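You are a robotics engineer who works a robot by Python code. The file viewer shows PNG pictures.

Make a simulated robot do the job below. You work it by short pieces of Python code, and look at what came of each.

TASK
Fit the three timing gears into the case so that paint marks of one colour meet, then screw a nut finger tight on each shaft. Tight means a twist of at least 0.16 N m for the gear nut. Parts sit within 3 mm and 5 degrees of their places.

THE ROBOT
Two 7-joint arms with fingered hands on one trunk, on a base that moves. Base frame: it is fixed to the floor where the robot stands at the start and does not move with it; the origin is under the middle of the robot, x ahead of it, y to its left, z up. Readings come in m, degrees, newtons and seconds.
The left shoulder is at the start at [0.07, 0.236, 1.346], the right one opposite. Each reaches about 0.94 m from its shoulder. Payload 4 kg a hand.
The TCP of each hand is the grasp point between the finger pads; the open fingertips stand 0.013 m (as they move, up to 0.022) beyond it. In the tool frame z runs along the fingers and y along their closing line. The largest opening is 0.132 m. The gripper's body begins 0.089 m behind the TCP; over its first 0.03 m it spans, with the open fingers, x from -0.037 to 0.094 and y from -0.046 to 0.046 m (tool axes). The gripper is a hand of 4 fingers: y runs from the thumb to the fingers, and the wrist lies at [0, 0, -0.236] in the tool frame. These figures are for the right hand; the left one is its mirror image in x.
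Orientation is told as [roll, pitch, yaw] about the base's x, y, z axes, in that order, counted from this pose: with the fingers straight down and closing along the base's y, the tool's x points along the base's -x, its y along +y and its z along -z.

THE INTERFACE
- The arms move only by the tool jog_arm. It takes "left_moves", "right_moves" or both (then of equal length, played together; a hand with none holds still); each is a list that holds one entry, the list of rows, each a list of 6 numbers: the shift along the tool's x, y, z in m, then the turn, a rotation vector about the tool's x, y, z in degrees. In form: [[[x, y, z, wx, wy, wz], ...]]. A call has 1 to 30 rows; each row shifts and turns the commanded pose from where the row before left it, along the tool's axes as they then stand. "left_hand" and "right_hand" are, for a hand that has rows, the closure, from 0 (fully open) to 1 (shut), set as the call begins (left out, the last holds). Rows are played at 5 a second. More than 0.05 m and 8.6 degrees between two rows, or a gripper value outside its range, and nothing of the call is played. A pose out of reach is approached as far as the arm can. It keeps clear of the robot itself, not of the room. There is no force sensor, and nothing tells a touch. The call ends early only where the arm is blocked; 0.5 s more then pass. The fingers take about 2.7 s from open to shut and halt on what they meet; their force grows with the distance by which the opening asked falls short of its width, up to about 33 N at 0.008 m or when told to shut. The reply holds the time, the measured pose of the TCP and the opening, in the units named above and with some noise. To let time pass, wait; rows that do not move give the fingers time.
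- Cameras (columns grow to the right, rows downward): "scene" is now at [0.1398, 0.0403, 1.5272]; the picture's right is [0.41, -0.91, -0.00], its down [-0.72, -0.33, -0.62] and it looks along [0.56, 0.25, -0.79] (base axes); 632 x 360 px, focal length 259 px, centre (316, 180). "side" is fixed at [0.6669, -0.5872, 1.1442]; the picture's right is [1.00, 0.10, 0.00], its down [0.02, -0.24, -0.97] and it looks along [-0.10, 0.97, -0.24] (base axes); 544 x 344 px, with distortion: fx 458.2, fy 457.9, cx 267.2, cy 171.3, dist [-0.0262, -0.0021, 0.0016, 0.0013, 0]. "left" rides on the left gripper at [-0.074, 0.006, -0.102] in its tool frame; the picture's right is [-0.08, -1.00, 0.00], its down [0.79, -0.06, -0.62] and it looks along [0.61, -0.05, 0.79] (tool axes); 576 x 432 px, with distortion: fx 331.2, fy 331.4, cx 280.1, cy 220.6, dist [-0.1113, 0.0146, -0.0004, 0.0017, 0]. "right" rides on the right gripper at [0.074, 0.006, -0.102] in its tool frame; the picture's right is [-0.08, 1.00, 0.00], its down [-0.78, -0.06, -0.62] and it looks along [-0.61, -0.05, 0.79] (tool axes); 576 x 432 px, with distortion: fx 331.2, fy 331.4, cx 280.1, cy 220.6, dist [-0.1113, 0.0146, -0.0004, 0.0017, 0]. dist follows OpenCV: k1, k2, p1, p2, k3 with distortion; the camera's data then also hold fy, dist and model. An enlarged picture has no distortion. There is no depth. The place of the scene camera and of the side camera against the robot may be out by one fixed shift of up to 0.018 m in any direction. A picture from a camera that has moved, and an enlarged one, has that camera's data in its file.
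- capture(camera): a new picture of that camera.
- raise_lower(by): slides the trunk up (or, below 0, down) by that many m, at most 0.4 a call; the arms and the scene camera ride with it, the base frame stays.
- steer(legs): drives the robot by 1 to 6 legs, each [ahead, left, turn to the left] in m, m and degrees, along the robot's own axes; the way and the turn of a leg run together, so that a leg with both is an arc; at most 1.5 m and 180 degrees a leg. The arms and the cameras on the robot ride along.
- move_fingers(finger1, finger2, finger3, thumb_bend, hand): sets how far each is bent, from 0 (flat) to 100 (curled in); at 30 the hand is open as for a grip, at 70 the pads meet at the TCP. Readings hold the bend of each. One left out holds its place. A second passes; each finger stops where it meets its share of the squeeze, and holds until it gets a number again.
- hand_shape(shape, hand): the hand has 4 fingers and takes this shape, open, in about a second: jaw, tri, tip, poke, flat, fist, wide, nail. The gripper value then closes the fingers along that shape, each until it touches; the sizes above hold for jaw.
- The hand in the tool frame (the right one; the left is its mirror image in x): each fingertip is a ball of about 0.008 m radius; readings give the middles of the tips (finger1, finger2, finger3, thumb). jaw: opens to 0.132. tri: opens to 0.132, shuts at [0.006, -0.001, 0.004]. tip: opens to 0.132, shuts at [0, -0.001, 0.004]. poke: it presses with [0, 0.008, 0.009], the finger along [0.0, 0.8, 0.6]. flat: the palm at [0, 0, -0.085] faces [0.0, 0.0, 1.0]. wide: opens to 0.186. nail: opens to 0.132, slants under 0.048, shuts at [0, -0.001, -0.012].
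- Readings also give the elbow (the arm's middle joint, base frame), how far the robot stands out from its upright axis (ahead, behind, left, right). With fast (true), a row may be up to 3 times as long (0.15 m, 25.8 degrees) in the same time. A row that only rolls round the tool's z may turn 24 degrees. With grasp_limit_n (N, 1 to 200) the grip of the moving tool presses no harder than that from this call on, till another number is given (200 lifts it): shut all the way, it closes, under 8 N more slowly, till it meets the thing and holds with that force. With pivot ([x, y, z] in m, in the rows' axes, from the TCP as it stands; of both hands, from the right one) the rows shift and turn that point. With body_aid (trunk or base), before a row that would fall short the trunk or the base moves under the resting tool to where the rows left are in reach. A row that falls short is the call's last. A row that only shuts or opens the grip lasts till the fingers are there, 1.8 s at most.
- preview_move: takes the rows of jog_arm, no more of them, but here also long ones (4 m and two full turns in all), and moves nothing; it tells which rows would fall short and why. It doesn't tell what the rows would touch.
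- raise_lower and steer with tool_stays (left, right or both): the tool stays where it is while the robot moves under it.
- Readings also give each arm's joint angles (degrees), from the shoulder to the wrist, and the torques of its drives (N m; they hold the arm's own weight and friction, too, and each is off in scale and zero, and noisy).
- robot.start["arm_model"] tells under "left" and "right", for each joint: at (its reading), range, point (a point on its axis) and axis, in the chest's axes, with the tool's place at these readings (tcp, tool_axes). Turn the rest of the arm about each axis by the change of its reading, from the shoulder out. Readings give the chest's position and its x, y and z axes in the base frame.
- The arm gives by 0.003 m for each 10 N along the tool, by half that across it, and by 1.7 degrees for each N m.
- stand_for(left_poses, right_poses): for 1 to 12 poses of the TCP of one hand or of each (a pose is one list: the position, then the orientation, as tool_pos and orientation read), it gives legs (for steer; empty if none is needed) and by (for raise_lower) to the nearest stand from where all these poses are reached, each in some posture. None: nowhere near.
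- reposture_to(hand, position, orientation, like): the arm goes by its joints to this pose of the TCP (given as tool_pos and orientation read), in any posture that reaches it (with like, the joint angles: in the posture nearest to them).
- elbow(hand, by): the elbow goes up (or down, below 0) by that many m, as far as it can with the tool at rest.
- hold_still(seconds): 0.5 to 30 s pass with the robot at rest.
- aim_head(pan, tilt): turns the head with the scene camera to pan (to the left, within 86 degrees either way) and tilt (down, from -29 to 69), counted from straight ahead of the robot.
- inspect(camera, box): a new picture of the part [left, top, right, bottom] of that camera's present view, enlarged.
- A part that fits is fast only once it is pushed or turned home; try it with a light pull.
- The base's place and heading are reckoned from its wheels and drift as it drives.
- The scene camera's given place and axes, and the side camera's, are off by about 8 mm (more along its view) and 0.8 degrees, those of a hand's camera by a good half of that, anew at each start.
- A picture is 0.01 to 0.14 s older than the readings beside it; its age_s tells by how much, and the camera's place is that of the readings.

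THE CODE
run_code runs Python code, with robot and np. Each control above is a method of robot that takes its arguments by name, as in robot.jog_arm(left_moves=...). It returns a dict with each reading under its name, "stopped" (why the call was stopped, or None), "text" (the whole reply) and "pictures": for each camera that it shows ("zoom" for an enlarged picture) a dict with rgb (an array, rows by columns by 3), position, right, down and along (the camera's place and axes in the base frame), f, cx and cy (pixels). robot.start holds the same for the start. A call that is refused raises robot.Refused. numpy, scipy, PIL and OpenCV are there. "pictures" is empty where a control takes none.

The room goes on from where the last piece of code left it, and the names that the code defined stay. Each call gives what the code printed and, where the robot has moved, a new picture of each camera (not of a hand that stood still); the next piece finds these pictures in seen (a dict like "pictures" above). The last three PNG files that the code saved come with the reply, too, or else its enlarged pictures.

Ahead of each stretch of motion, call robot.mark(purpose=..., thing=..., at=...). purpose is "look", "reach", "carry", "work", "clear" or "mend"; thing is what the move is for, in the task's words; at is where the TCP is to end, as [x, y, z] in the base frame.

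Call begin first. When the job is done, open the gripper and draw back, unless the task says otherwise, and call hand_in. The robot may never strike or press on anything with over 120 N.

Request:
begin()

```text
The code runs in /workdir/runs/start0.
time: 0.0
left_tool_pos: [0.4617, 0.3483, 1.0511]
left_orientation: [-0.1, 0.2, -0.1]
left_gripper_width: 0.1317
left_shape: jaw
left_bend: [30.0, 30.0, 30.0, 30.0]
left_fingertips: [[-0.0235, 0.0734, 0.0051], [0.0, 0.0742, 0.0053], [0.0233, 0.0739, 0.0057], [0.0007, -0.0753, 0.0041]]
left_joint angles: [-42.0, 130.5, 27.3, 117.7, -57.1, 15.6, -123.7]
left_joint torques: [11.16, 10.91, 5.33, -3.57, 0.0, -0.03, -0.06]
left_elbow: [0.2512, 0.4925, 1.5038]
right_tool_pos: [0.4093, -0.0157, 1.0513]
right_orientation: [-0.1, 0.2, 0.1]
right_gripper_width: 0.1319
right_shape: jaw
right_bend: [30.0, 30.0, 30.0, 30.0]
right_fingertips: [[0.0228, 0.0742, 0.0045], [0.0, 0.0738, 0.005], [-0.0233, 0.0736, 0.0047], [0.0001, -0.075, 0.0044]]
right_joint angles: [102.0, 15.2, -99.2, 115.6, -79.6, 7.8, 100.2]
right_joint torques: [18.42, 2.5, 8.85, -0.77, -0.06, 0.19, -0.15]
right_elbow: [0.4086, -0.2997, 1.4118]
trunk travel left (down, up): [-0.825, 0.115]
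robot x, y, heading: [0.0003, -0.0032, 0.0]
stands out: [0.561, 0.288, 0.577, 0.36]
chest position: [0.0045, 0.0015, 1.345]
chest axes: [[1.0, 0.0, -0.0034], [0.0, 1.0, -0.0013], [0.0034, 0.0013, 1.0]]
head pan, tilt: [24.4, 51.8]
at 0 s; pictures: scene, right, left, side
```

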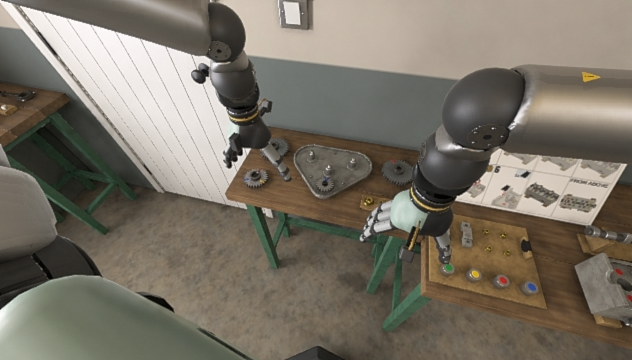

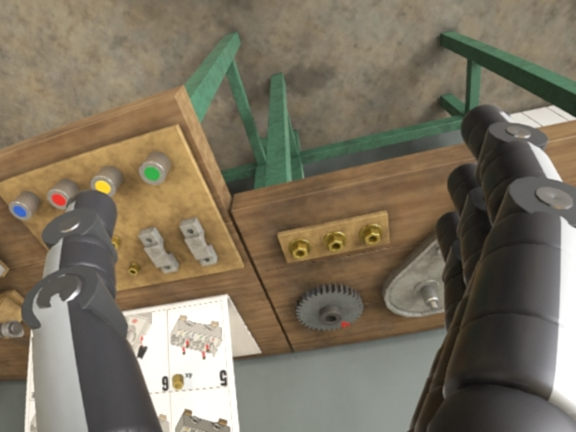

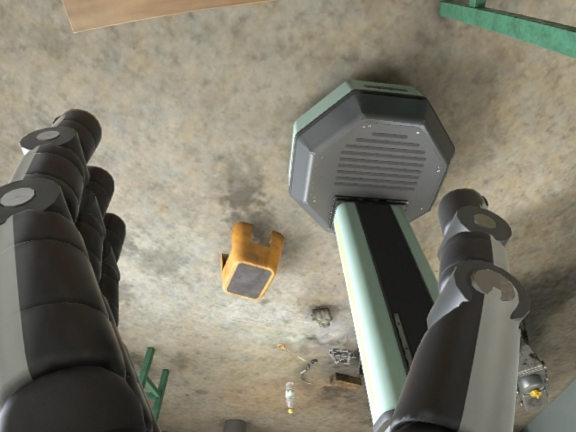

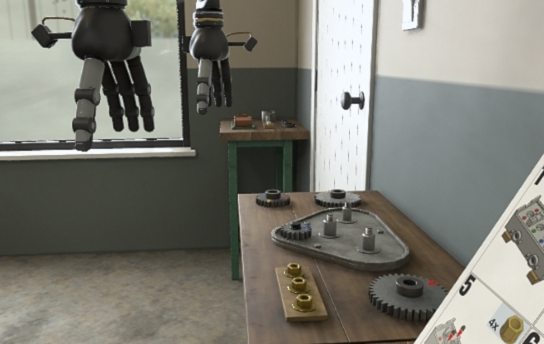

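```python
import pprint
s=robot.start
for k,v in s.items():
    if k not in('pictures','text'): print(k, v)
for k,p in s['pictures'].items():
    print(k,{a:(b if a!='rgb' else b.shape) for a,b in p.items()})
from PIL import Image
def zoom(cam,box,name=None):
    r=robot.inspect(camera=cam,box=box)
    p=r['pictures']['zoom']
    if name: Image.fromarray(p['rgb']).save(name)
    return p
z1=zoom('scene',[230,120,430,230],'a.png')
z2=zoom('side',[230,170,470,340],'b.png')
z3=zoom('right',[250,180,470,360],'c.png')
print({a:(b if a!='rgb' else b.shape) for a,b in z1.items()})
```

```text
stopped None
time 0.0
left_tool_pos [0.4617, 0.3483, 1.0511]
left_orientation [-0.1, 0.2, -0.1]
left_gripper_width 0.1317
left_shape jaw
left_bend [30.0, 30.0, 30.0, 30.0]
left_fingertips [[-0.0235, 0.0734, 0.0051], [0.0, 0.0742, 0.0053], [0.0233, 0.0739, 0.0057], [0.0007, -0.0753, 0.0041]]
left_joint angles [-42.0, 130.5, 27.3, 117.7, -57.1, 15.6, -123.7]
left_joint torques [11.16, 10.91, 5.33, -3.57, 0.0, -0.03, -0.06]
left_elbow [0.2512, 0.4925, 1.5038]
right_tool_pos [0.4093, -0.0157, 1.0513]
right_orientation [-0.1, 0.2, 0.1]
right_gripper_width 0.1319
right_shape jaw
right_bend [30.0, 30.0, 30.0, 30.0]
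right_fingertips [[0.0228, 0.0742, 0.0045], [0.0, 0.0738, 0.005], [-0.0233, 0.0736, 0.0047], [0.0001, -0.075, 0.0044]]
right_joint angles [102.0, 15.2, -99.2, 115.6, -79.6, 7.8, 100.2]
right_joint torques [18.42, 2.5, 8.85, -0.77, -0.06, 0.19, -0.15]
right_elbow [0.4086, -0.2997, 1.4118]
trunk travel left (down, up) [-0.825, 0.115]
robot x, y, heading [0.0003, -0.0032, 0.0]
stands out [0.561, 0.288, 0.577, 0.36]
chest position [0.0045, 0.0015, 1.345]
chest axes [[1.0, 0.0, -0.0034], [0.0, 1.0, -0.0013], [0.0034, 0.0013, 1.0]]
head pan, tilt [24.4, 51.8]
arm_model {'left': {'at': [-41.99, 130.48, 27.26, 117.72, -57.12, 15.59, -123.71], 'range': [[-66.0, 170.0], [-23.0, 147.0], [-147.0, 147.0], [2.0, 144.0], [-84.0, 84.0], [-115.0, 115.0], [-172.0, 172.0]], 'point': [[0.0654, 0.1606, 0.0007], [0.0654, 0.2338, 0.0008], [0.1105, 0.313, 0.0513], [0.2438, 0.4885, 0.1588], [0.4344, 0.3326, 0.0216], [0.4524, 0.3444, -0.0539], [0.4527, 0.3445, -0.1089]], 'axis': [[0.0, -1.0, -0.0013], [0.7456, 0.0008, -0.6664], [-0.4327, -0.76, -0.485], [-0.1091, 0.5781, -0.8086], [-0.7993, -0.5346, -0.2744], [-0.5555, 0.8315, -0.002], [-0.0059, -0.0016, 1.0]], 'slides': [False, False, False, False, False, False, False], 'tcp': [0.4538, 0.3448, -0.2902], 'tool_axes': [[-1.0, -0.0006, -0.0059], [-0.0007, 1.0, 0.0016], [0.0059, 0.0016, -1.0]]}, 'right': {'at': [102.03, 15.22, -99.16, 115.57, -79.62, 7.8, 100.16], 'range': [[-66.0, 170.0], [-23.0, 147.0], [-147.0, 147.0], [2.0, 144.0], [-84.0, 84.0], [-115.0, 115.0], [-172.0, 172.0]], 'point': [[0.0654, -0.1639, 0.0003], [0.0654, -0.2372, 0.0002], [0.1637, -0.2646, 0.0215], [0.402, -0.2985, 0.068], [0.3911, -0.0205, 0.0226], [0.402, -0.0185, -0.0551], [0.4022, -0.0184, -0.1101]], 'axis': [[0.0, -1.0, -0.0013], [0.2118, 0.0012, -0.9773], [0.9431, -0.2627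, 0.204], [-0.1682, 0.1523, 0.9739], [0.9745, 0.1742, 0.1411], [-0.176, 0.9844, 0.0005], [0.0053, 0.0015, -1.0]], 'slides': [False, False, False, False, False, False, False], 'tcp': [0.4032, -0.0182, -0.2915], 'tool_axes': [[-1.0, 0.0003, -0.0053], [0.0003, 1.0, 0.0015], [0.0053, 0.0015, -1.0]]}}
scene {'position': array([0.1398, 0.0403, 1.5272]), 'right': array([ 4.127e-01, -9.109e-01, -3.000e-04]), 'down': array([-0.7179, -0.3251, -0.6156]), 'along': array([ 0.5606,  0.2543, -0.788 ]), 'f': 259.4, 'cx': 316.0, 'cy': 180.0, 'age_s': 0.033, 'rgb': (360, 632, 3)}
right {'position': array([ 0.3353, -0.0094,  1.1531]), 'right': array([ 7.840e-02,  9.969e-01, -9.000e-04]), 'down': array([ 0.7858, -0.0613,  0.6154]), 'along': array([ 0.6134, -0.049 , -0.7882]), 'f': 331.2, 'cx': 280.1, 'cy': 220.6, 'fy': 331.4, 'dist': array([-0.1113,  0.0146, -0.0004,  0.0017,  0.    ]), 'model': 'radial', 'age_s': 0.019, 'rgb': (432, 576, 3)}
left {'position': array([0.5349, 0.3527, 1.153 ]), 'right': array([ 0.0785, -0.9969,  0.0015]), 'down': array([-0.784 , -0.0608,  0.6178]), 'along': array([-0.6159, -0.0497, -0.7863]), 'f': 331.2, 'cx': 280.1, 'cy': 220.6, 'fy': 331.4, 'dist': array([-0.1113,  0.0146, -0.0004,  0.0017,  0.    ]), 'model': 'radial', 'age_s': 0.042, 'rgb': (432, 576, 3)}
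side {'position': array([ 0.6669, -0.5872,  1.1442]), 'right': array([0.9951, 0.0985, 0.    ]), 'down': array([ 0.0234, -0.2369, -0.9713]), 'along': array([-0.0956,  0.9665, -0.238 ]), 'f': 458.2, 'cx': 267.2, 'cy': 171.3, 'fy': 457.9, 'dist': array([-0.0262, -0.0021,  0.0016,  0.0013,  0.    ]), 'model': 'radial', 'age_s': 0.033, 'rgb': (344, 544, 3)}
{'position': array([0.1398, 0.0403, 1.5272]), 'right': array([ 4.127e-01, -9.109e-01, -3.000e-04]), 'down': array([-0.7179, -0.3251, -0.6156]), 'along': array([ 0.5606,  0.2543, -0.788 ]), 'f': 819.6, 'cx': 271.8, 'cy': 195.8, 'age_s': 0.033, 'rgb': (360, 632, 3)}
at 0 s; pictures: a.png, b.png, c.png
```

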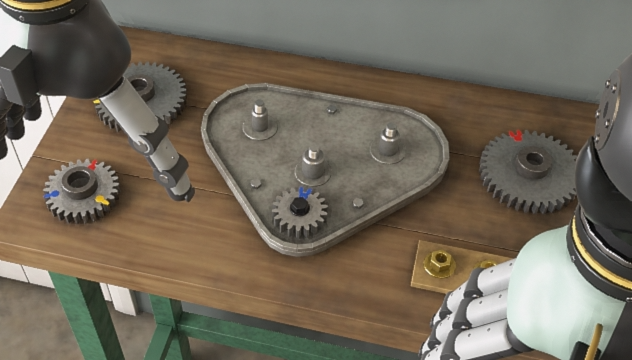

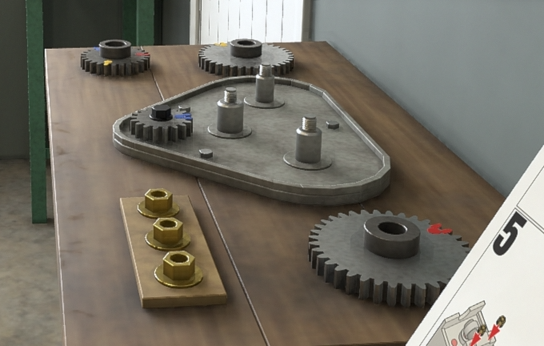

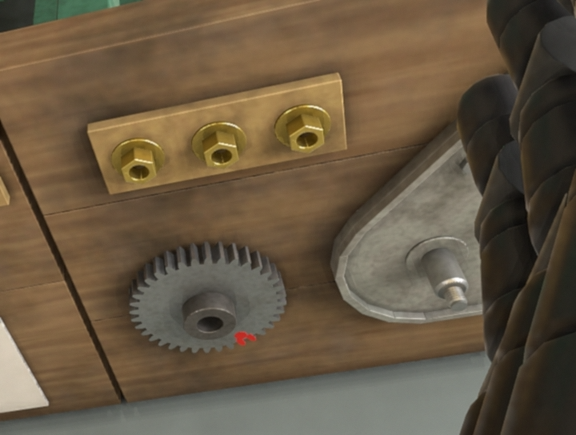

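```python
def zoom(cam,box,name=None,sc=2):
    r=robot.inspect(camera=cam,box=box)
    p=r['pictures']['zoom']
    if name:
        im=Image.fromarray(p['rgb']); im=im.resize((im.width*sc,im.height*sc),Image.BICUBIC); im.save(name)
    return p
zc=zoom('scene',[280,142,385,202],'a.png')
zl=zoom('scene',[215,135,320,195],'b.png')
zr=zoom('scene',[345,153,450,213],'c.png')
for z in (zc,zl,zr): print({a:(b if a!='rgb' else b.shape) for a,b in z.items()})
```

```text
{'position': array([0.1398, 0.0403, 1.5272]), 'right': array([ 4.127e-01, -9.109e-01, -3.000e-04]), 'down': array([-0.7179, -0.3251, -0.6156]), 'along': array([ 0.5606,  0.2543, -0.788 ]), 'f': 1556.2, 'cx': 217.0, 'cy': 228.0, 'age_s': 0.033, 'rgb': (360, 632, 3)}
{'position': array([0.1398, 0.0403, 1.5272]), 'right': array([ 4.127e-01, -9.109e-01, -3.000e-04]), 'down': array([-0.7179, -0.3251, -0.6156]), 'along': array([ 0.5606,  0.2543, -0.788 ]), 'f': 1556.2, 'cx': 607.0, 'cy': 270.0, 'age_s': 0.033, 'rgb': (360, 632, 3)}
{'position': array([0.1398, 0.0403, 1.5272]), 'right': array([ 4.127e-01, -9.109e-01, -3.000e-04]), 'down': array([-0.7179, -0.3251, -0.6156]), 'along': array([ 0.5606,  0.2543, -0.788 ]), 'f': 1556.2, 'cx': -173.0, 'cy': 162.0, 'age_s': 0.033, 'rgb': (360, 632, 3)}
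at 0 s; pictures: a.png, b.png, c.png
```

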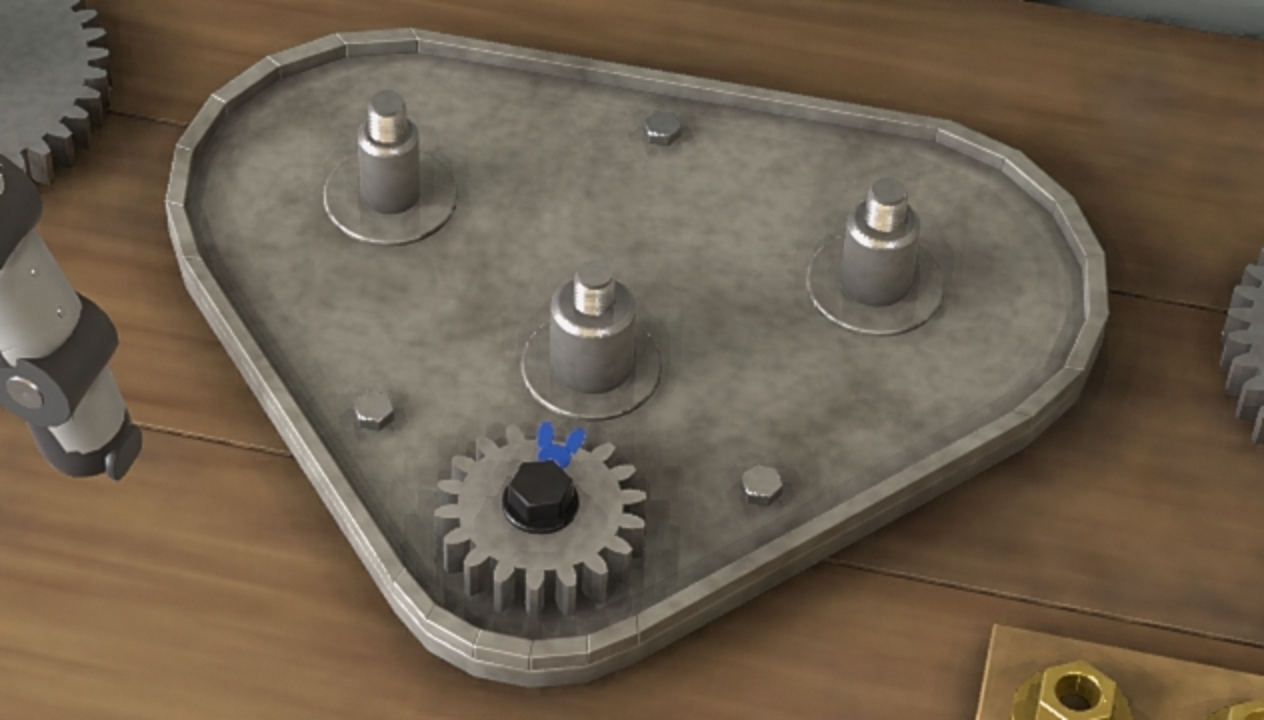

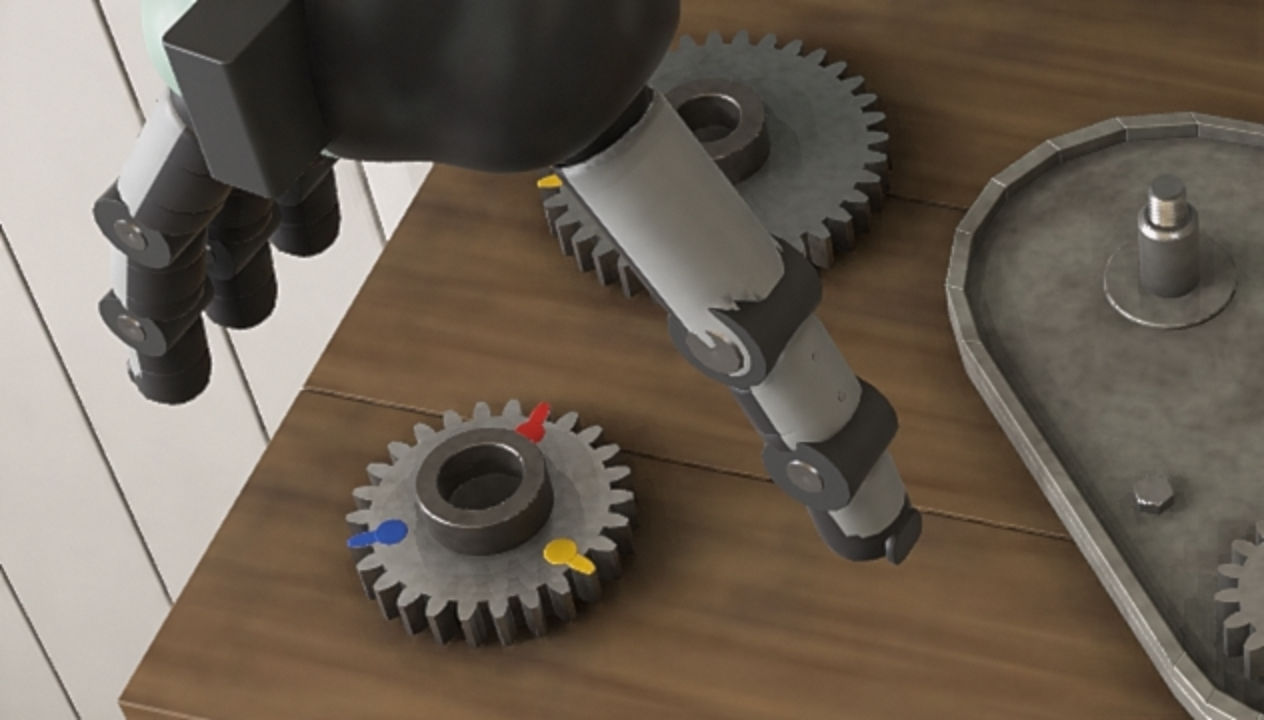

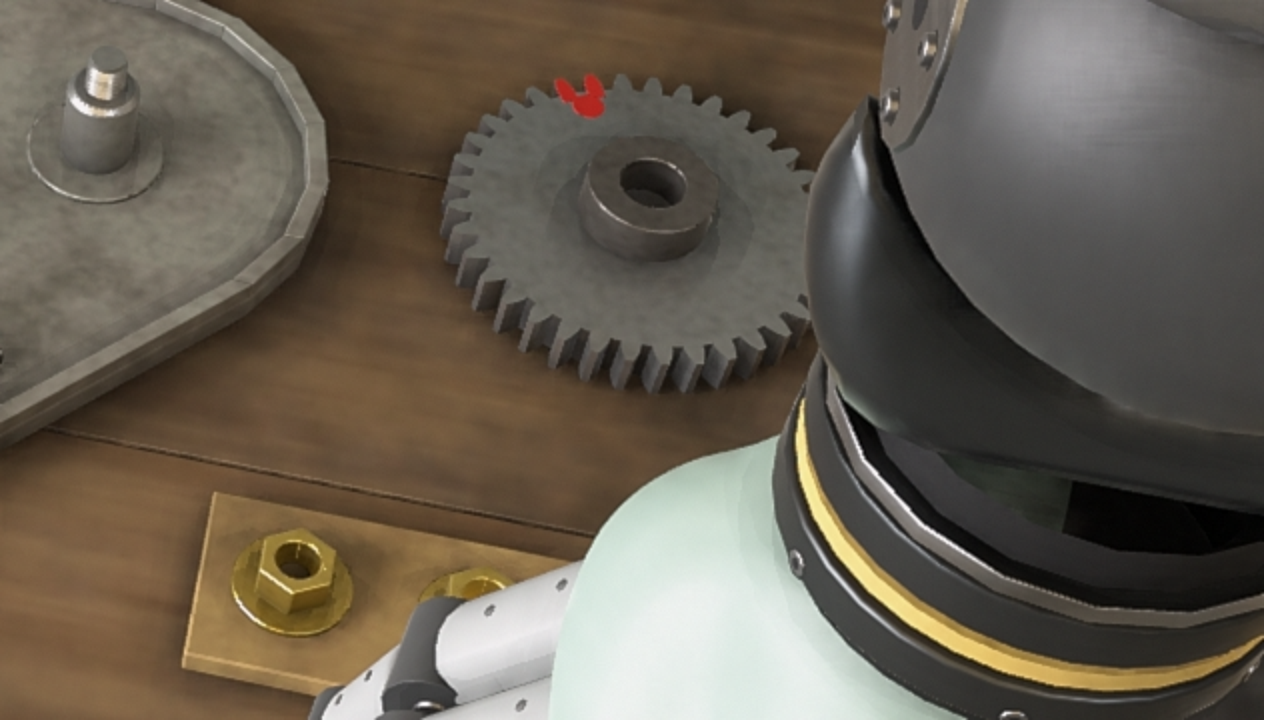

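```python
sc_=zoom('side',[270,195,390,271],'a.png')
sl=zoom('side',[250,170,370,246],'b.png')
sr=zoom('side',[270,235,442,344],'c.png')
for z in (sc_,sl,sr): print({a:(b if a!='rgb' else b.shape) for a,b in z.items()})
```

```text
{'position': array([ 0.6669, -0.5872,  1.1442]), 'right': array([0.9951, 0.0985, 0.    ]), 'down': array([ 0.0234, -0.2369, -0.9713]), 'along': array([-0.0956,  0.9665, -0.238 ]), 'f': 2074.4, 'cx': -12.6, 'cy': -107.1, 'age_s': 0.033, 'rgb': (346, 544, 3)}
{'position': array([ 0.6669, -0.5872,  1.1442]), 'right': array([0.9951, 0.0985, 0.    ]), 'down': array([ 0.0234, -0.2369, -0.9713]), 'along': array([-0.0956,  0.9665, -0.238 ]), 'f': 2075.8, 'cx': 78.1, 'cy': 6.3, 'age_s': 0.033, 'rgb': (346, 544, 3)}
{'position': array([ 0.6669, -0.5872,  1.1442]), 'right': array([0.9951, 0.0985, 0.    ]), 'down': array([ 0.0234, -0.2369, -0.9713]), 'along': array([-0.0956,  0.9665, -0.238 ]), 'f': 1440.9, 'cx': -8.5, 'cy': -200.4, 'age_s': 0.033, 'rgb': (346, 544, 3)}
at 0 s; pictures: a.png, b.png, c.png
```

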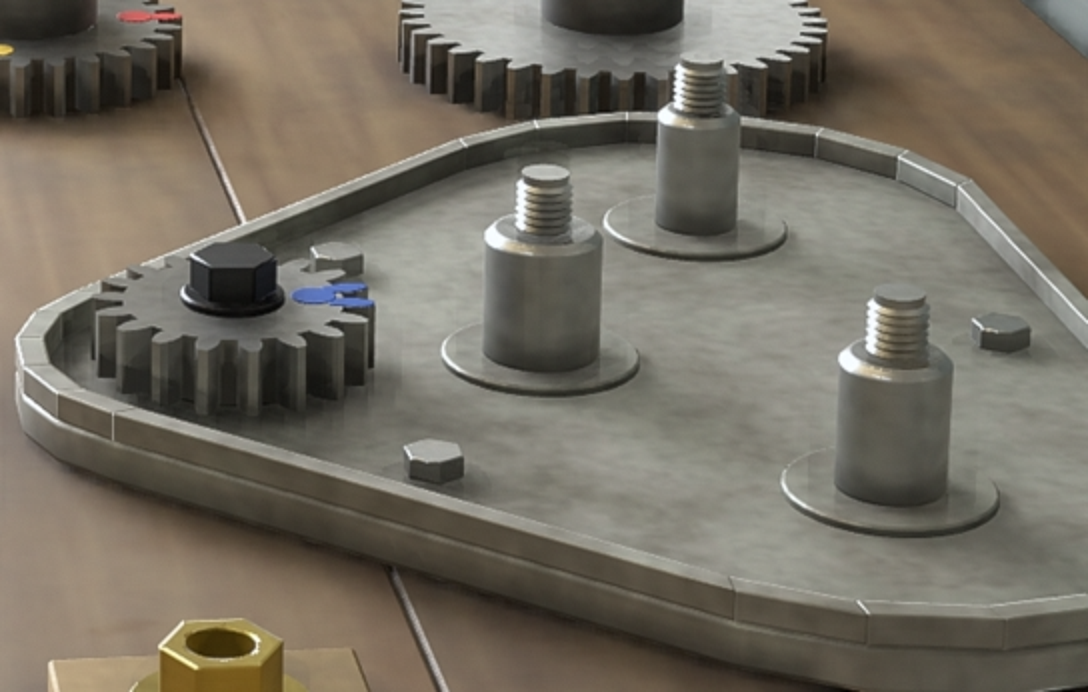

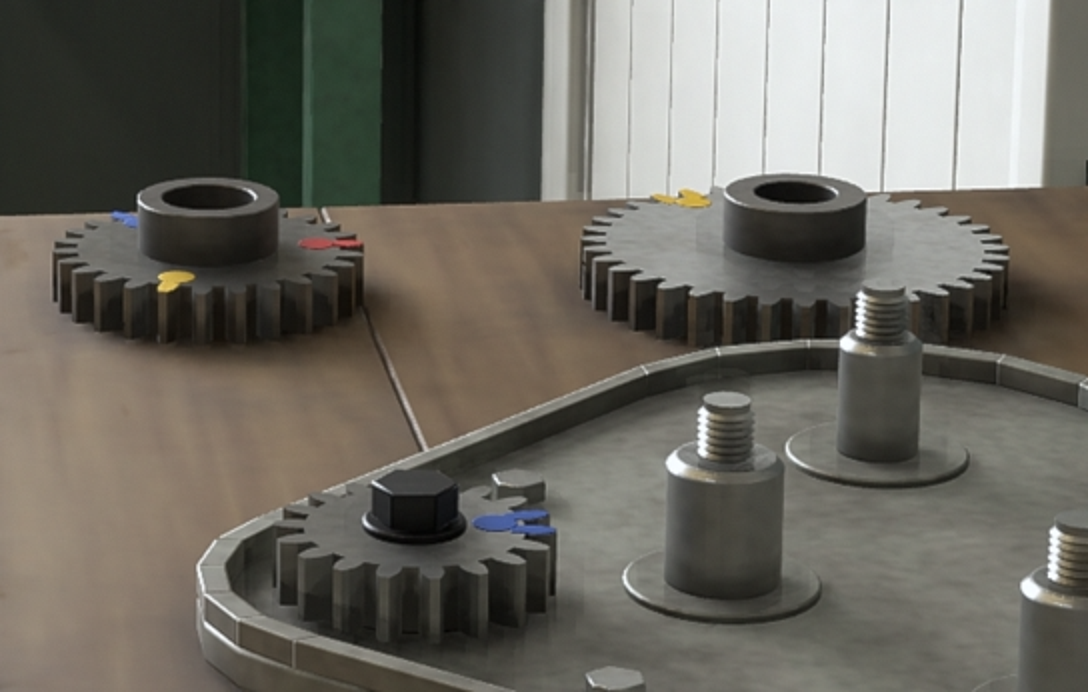

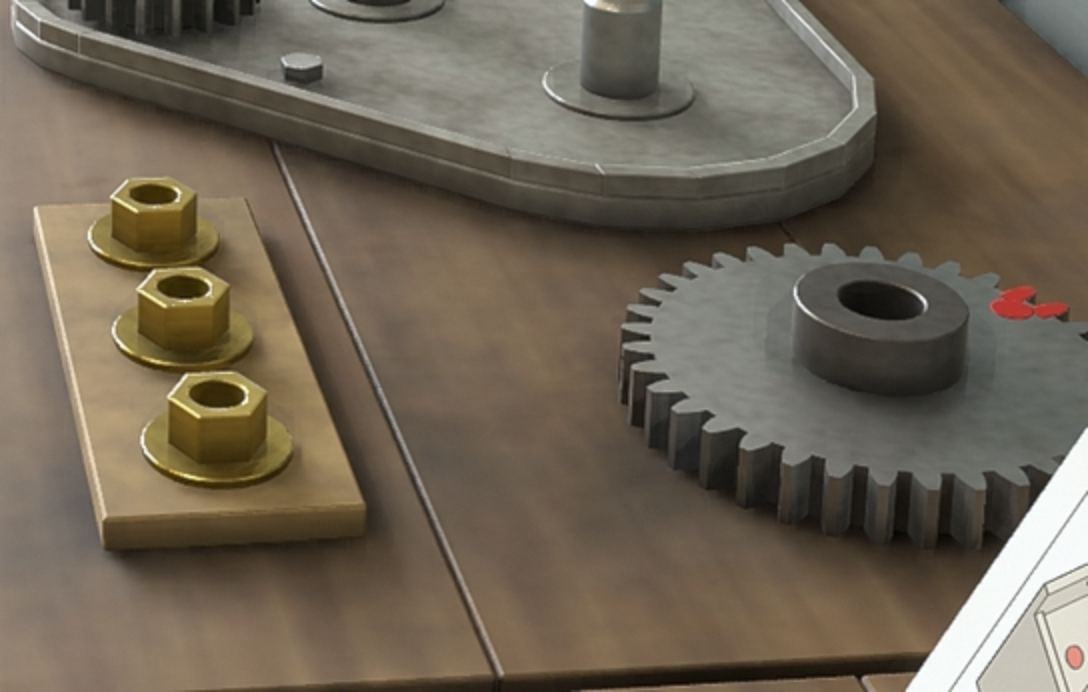

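```python
import cv2
from scipy.spatial.transform import Rotation as Rot
from scipy.optimize import least_squares
np.set_printoptions(precision=4,suppress=True,linewidth=160)
def camR(p): 
    M=np.array([p['right'],p['down'],p['along']]).T
    U,_,Vt=np.linalg.svd(M); return U@Vt
def ray(p,u,v,sc=1):
    u=(u+0.5)/sc-0.5; v=(v+0.5)/sc-0.5
    x=(u-p['cx'])/p['f']; y=(v-p['cy'])/p.get('fy',p['f'])
    if 'dist' in p and p['dist'] is not None:
        xy=cv2.undistortPoints(np.array([[[x,y]]],float),np.eye(3),np.array(p['dist'],float))[0,0]; x,y=xy
    d=camR(p)@np.array([x,y,1.]); return np.array(p['position'],float),d/np.linalg.norm(d)
def proj(p,X,sc=1):
    X=np.atleast_2d(X); c=(X-p['position'])@camR(p)
    x=c[:,0]/c[:,2]; y=c[:,1]/c[:,2]
    if 'dist' in p and p['dist'] is not None:
        k1,k2,p1,p2,k3=p['dist']; r2=x*x+y*y; f=1+k1*r2+k2*r2**2+k3*r2**3
        x,y=x*f+2*p1*x*y+p2*(r2+2*x*x), y*f+p1*(r2+2*y*y)+2*p2*x*y
    uv=np.c_[x*p['f']+p['cx'],y*p.get('fy',p['f'])+p['cy']]
    return (uv+0.5)*sc-0.5
def tri(rs):
    A=np.zeros((3,3));b=np.zeros(3)
    for o,d in rs:
        M=np.eye(3)-np.outer(d,d);A+=M;b+=M@o
    X=np.linalg.solve(A,b)
    return X,[np.linalg.norm(np.cross(X-o,d)) for o,d in rs]
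def onz(r,z):
    o,d=r; return o+d*(z-o[2])/d[2]
F={'shY':[(zc,387,102),(sc_,701,63)],'shI':[(zc,594,276),(sc_,545,175)],'shR':[(zc,887,191),(sc_,899,295)],
'pin':[(zc,540,484),(sc_,232,254)],'b1':[(zc,661,124),(sc_,1001,324)],'b2':[(zc,373,405),(sc_,336,252)],'b3':[(zc,762,480),(sc_,433,451)],
'n1':[(zr,297,559),(sr,153,194)],'gR':[(zr,653,182),(sr,882,299)],'gI':[(zl,481,475),(sl,208,196)],'gY':[(zl,708,118),(sl,795,191)]}
for k,v in F.items():
    X,e=tri([ray(p,u,w,2) for p,u,w in v]); print(k,X,np.array(e))
rz=zoom('right',[270,200,410,305],'a.png')
rz2=zoom('right',[280,255,400,345],'b.png')
rz3=zoom('right',[370,240,490,330],'c.png')
```

```text
shY [0.74   0.3276 0.8553] [0.0037 0.0037]
shI [0.7014 0.244  0.8557] [0.0041 0.0041]
shR [0.7669 0.1779 0.8564] [0.004 0.004]
pin [0.6366 0.2329 0.8401] [0.004 0.004]
b1 [0.7993 0.26   0.8198] [0.0044 0.0044]
b2 [0.6581 0.2948 0.8189] [0.0037 0.0037]
b3 [0.6787 0.1809 0.8196] [0.0038 0.0038]
n1 [0.6409 0.0765 0.8266] [0.0036 0.0036]
gR [0.8065 0.0199 0.835 ] [0.0041 0.0041]
gI [0.5732 0.4695 0.8317] [0.0036 0.0036]
gY [0.7281 0.4833 0.8328] [0.0045 0.0045]
at 0 s; pictures: a.png, b.png, c.png
```

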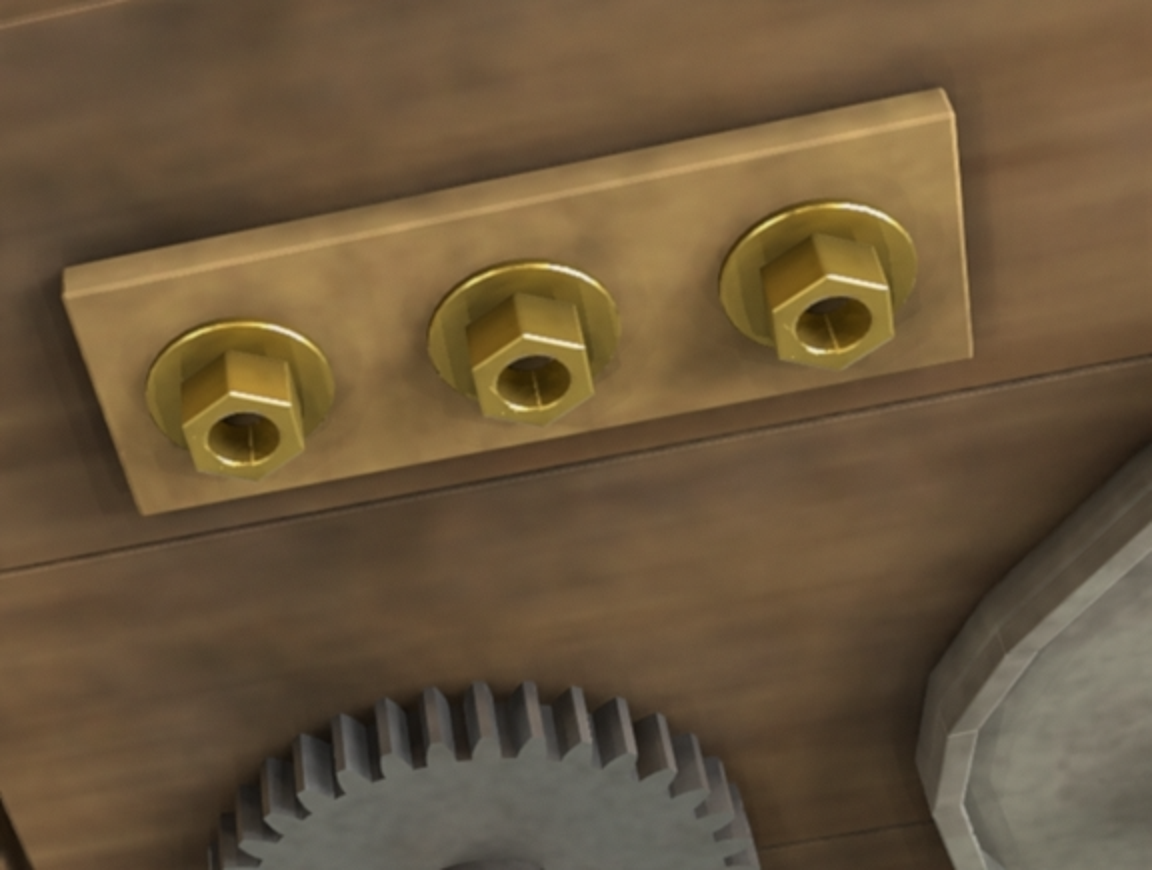

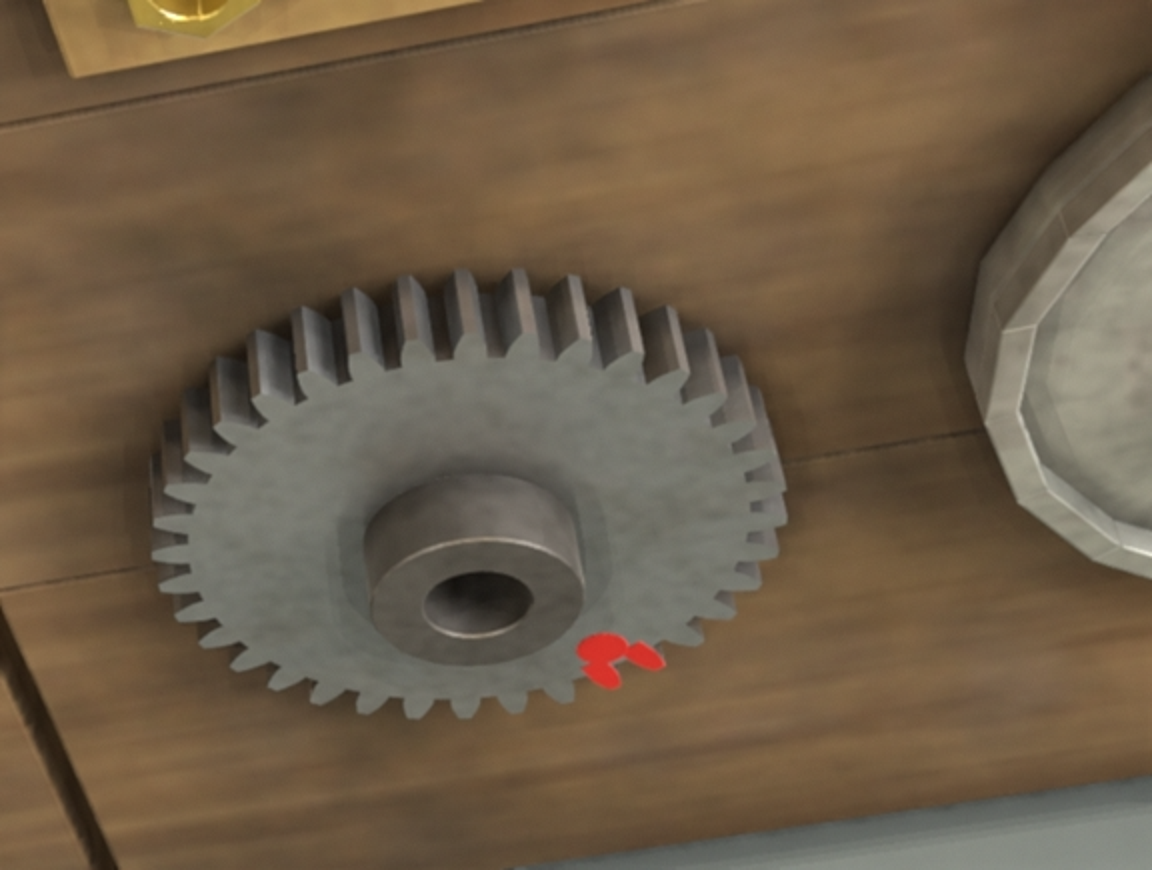

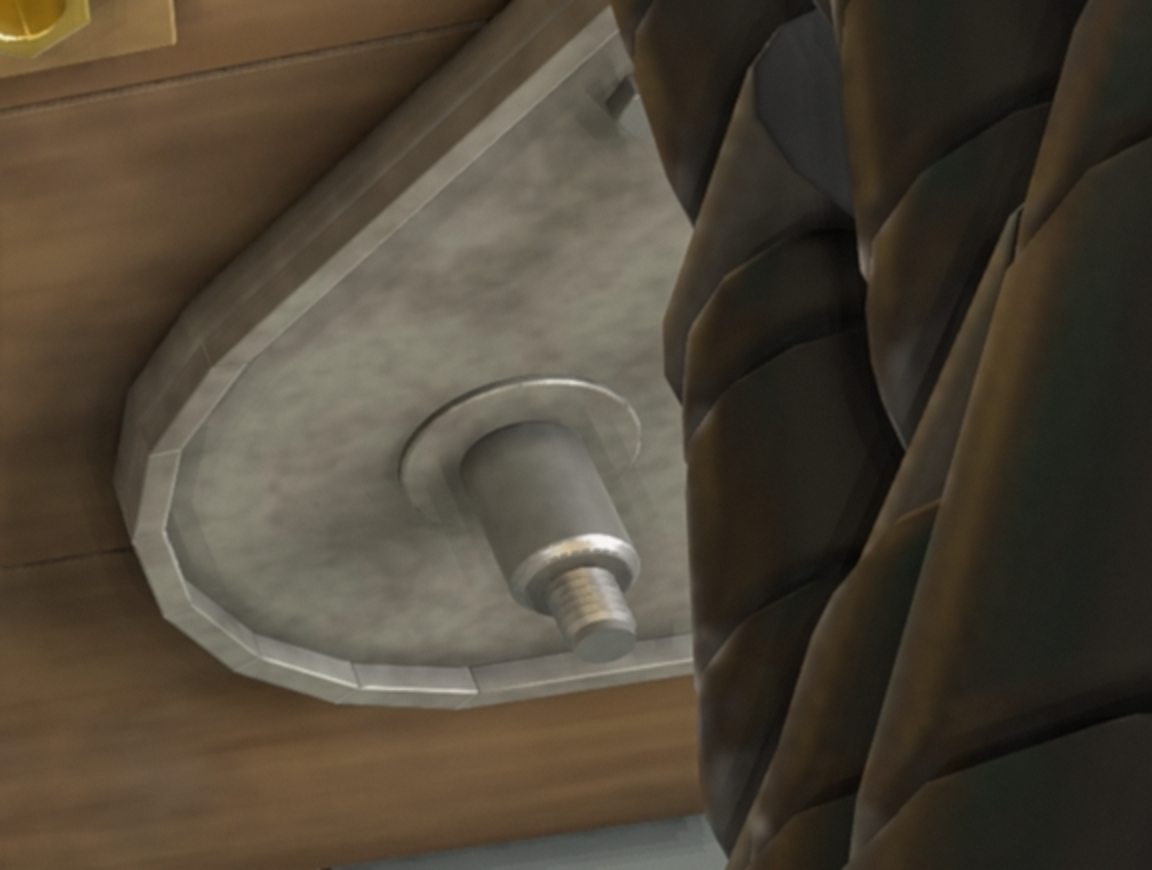

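```python
sc0=s['pictures']['scene']; sd0=s['pictures']['side']; r0=s['pictures']['right']
a=zoom('scene',[200,90,520,272],'a.png'); b=zoom('side',[200,130,544,344],'b.png'); c=zoom('right',[0,110,430,432],'c.png')
```

```text
at 0 s; pictures: a.png, b.png, c.png
```

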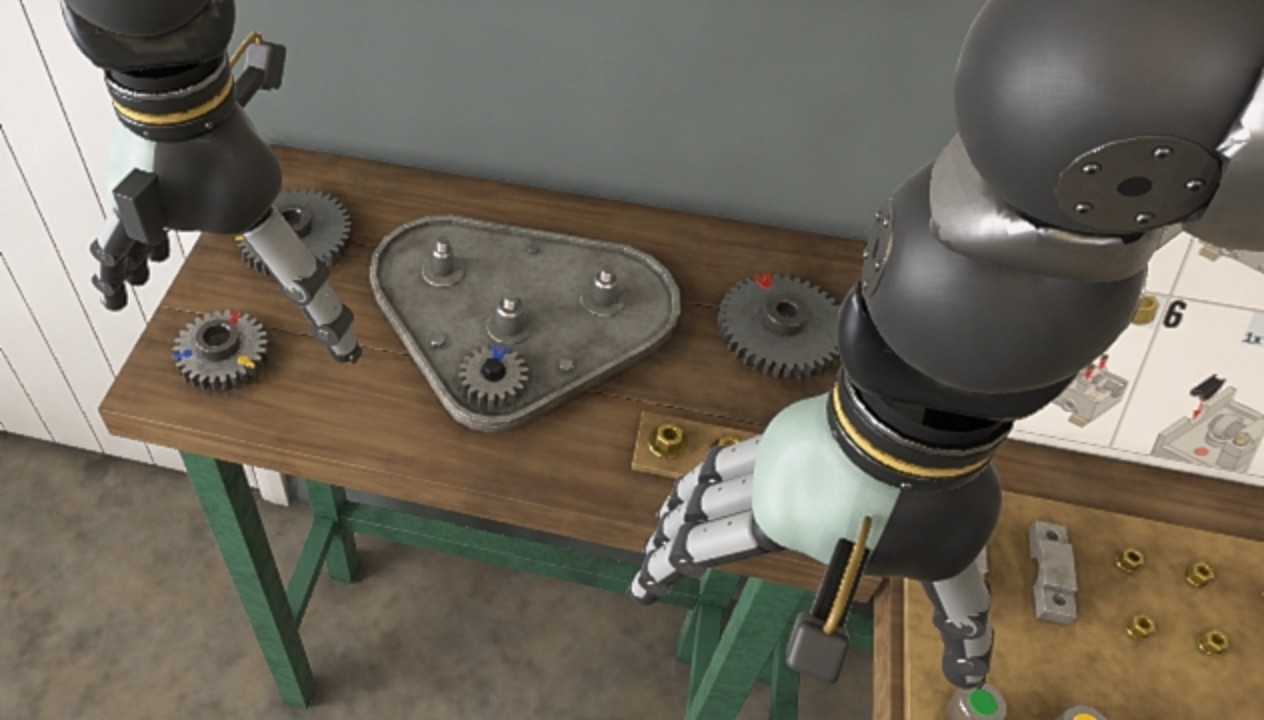

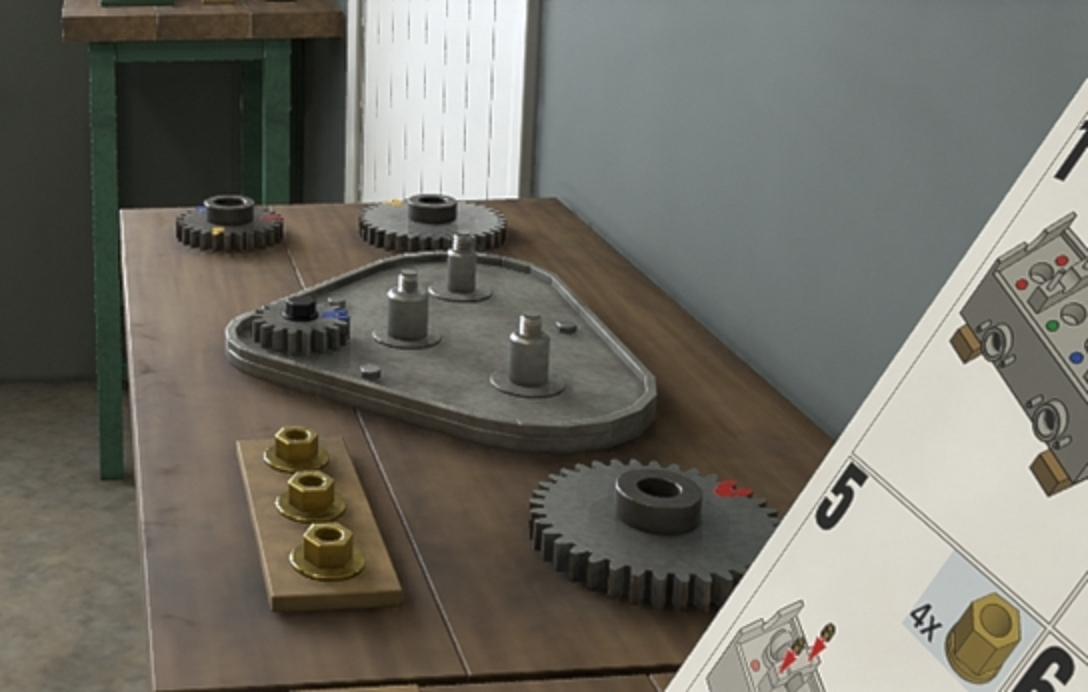

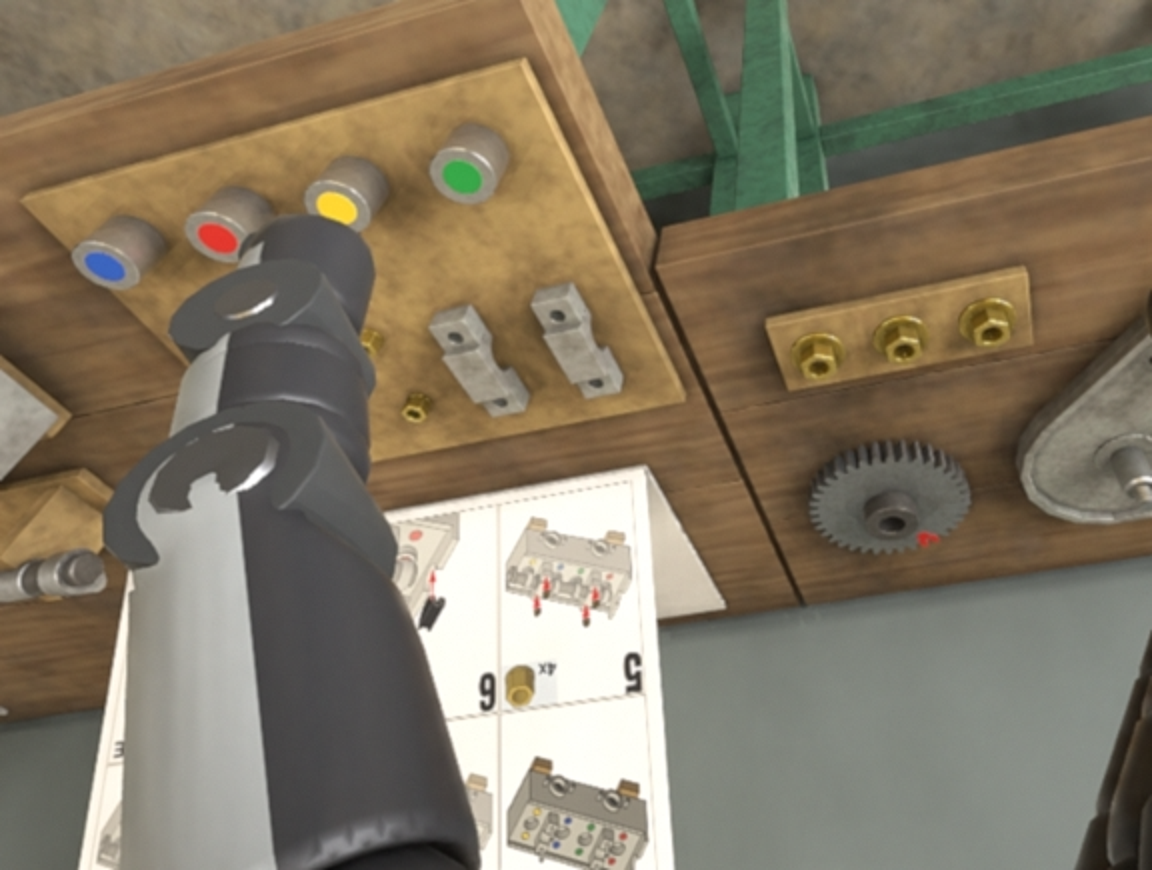

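```python
ZT=0.805
print('FL',tri([ray(a,100,408,2),ray(b,121,210,2)]))
for n,(p,u,v) in dict(FL=(a,100,408),Fmid=(a,640,540),back1=(a,280,145),back2=(a,860,240),sBL=(b,556,198),sB2=(b,830,436),sF=(b,155,688),
   rFR=(c,656,266),rBR=(c,803,604),rB2=(c,1150,556),post1=(c,645,466),post2=(c,726,607),rbench=(c,530,20)).items():
    print(n,onz(ray(p,u,v,2),ZT))
print('legs',onz(ray(a,295,705,2),0),onz(ray(a,343,580,2),0), onz(ray(r0,236,35),0), onz(ray(r0,278,76),0),onz(ray(r0,443,38),0))
def ang(p,c,m,zc_,zm):
    C=onz(ray(p,*c,2),zc_); M=onz(ray(p,*m,2),zm); d=M-C; return np.degrees(np.arctan2(d[1],d[0])),np.hypot(d[0],d[1])
for n,m in dict(blue=(349,543),yel=(592,571),red=(546,405)).items(): print(n,ang(zl,(481,475),m,0.832,0.819))
print('Ygear',ang(zl,(708,118),(539,183),0.832,0.819), ang(sl,(795,191),(688,199),0.832,0.819))
print('Rgear',ang(zr,(653,182),(589,104),0.834,0.821), ang(rz2,(477,604),(602,649),0.834,0.821))
for n,m in dict(n3=(243,437),n2=(533,383),n1=(833,325)).items(): print(n,onz(ray(rz,*m,2),0.8266))
print('gR',onz(ray(rz2,477,604,2),0.835),'shR',onz(ray(rz3,605,643,2),0.856))
L=[[0.573,0.47,0.826,0,0,0],[0.728,0.483,0.826,0,0,0],[0.70,0.244,0.84,0,0,0],[0.767,0.178,0.84,0,0,0],[0.767,0.178,0.92,0,0,0]]
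R=[[0.806,0.02,0.826,0,0,0],[0.74,0.328,0.84,0,0,0],[0.74,0.328,0.92,0,0,0],[0.66,-0.03,0.82,0,0,0]]
print(robot.stand_for(left_poses=L,right_poses=R)['text'])
```

```text
FL (array([0.4784, 0.5342, 0.8036]), [np.float64(0.0027624257130311734), np.float64(0.0027624257130311313)])
FL [0.4749 0.5314 0.805 ]
Fmid [0.5458 0.0683 0.805 ]
back1 [0.8357 0.5651 0.805 ]
back2 [ 0.9483 -0.0256  0.805 ]
sBL [0.8421 0.6071 0.805 ]
sB2 [0.9275 0.1537 0.805 ]
sF [ 0.5968 -0.1022  0.805 ]
rFR [ 0.5842 -0.0934  0.805 ]
rBR [ 0.9342 -0.0312  0.805 ]
rB2 [0.8867 0.2382 0.805 ]
post1 [ 0.7515 -0.1297  0.805 ]
post2 [ 0.9339 -0.0948  0.805 ]
rbench [ 0.4456 -0.1263  0.805 ]
legs [0.5233 0.4832 0.    ] [0.7316 0.5143 0.    ] [ 0.4813 -0.1622  0.    ] [ 0.6204 -0.0403  0.    ] [0.5295 0.5001 0.    ]
blue (np.float64(135.33954652104907), np.float64(0.041101355029327775))
yel (np.float64(-102.65445966886554), np.float64(0.041342439874138236))
red (np.float64(7.286761164210202), np.float64(0.039333205415503725))
Ygear (np.float64(130.89004170942945), np.float64(0.05600026001507652)) (np.float64(128.61585442929254), np.float64(0.04376446131199012))
Rgear (np.float64(34.843985472206064), np.float64(0.04315197259512668)) (np.float64(36.07285935950735), np.float64(0.041971791802830664))
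n3 [ 0.648  -0.0072  0.8266]
n2 [0.6394 0.0412 0.8266]
n1 [0.6304 0.0895 0.8266]
gR [0.7894 0.0358 0.835 ] shR [0.7524 0.1898 0.856 ]
legs: [[0.225, 0.075, 0.0], [0.0, 0.0, 15.0]]
by: -0.2
at 0 s; pictures: scene, side
```

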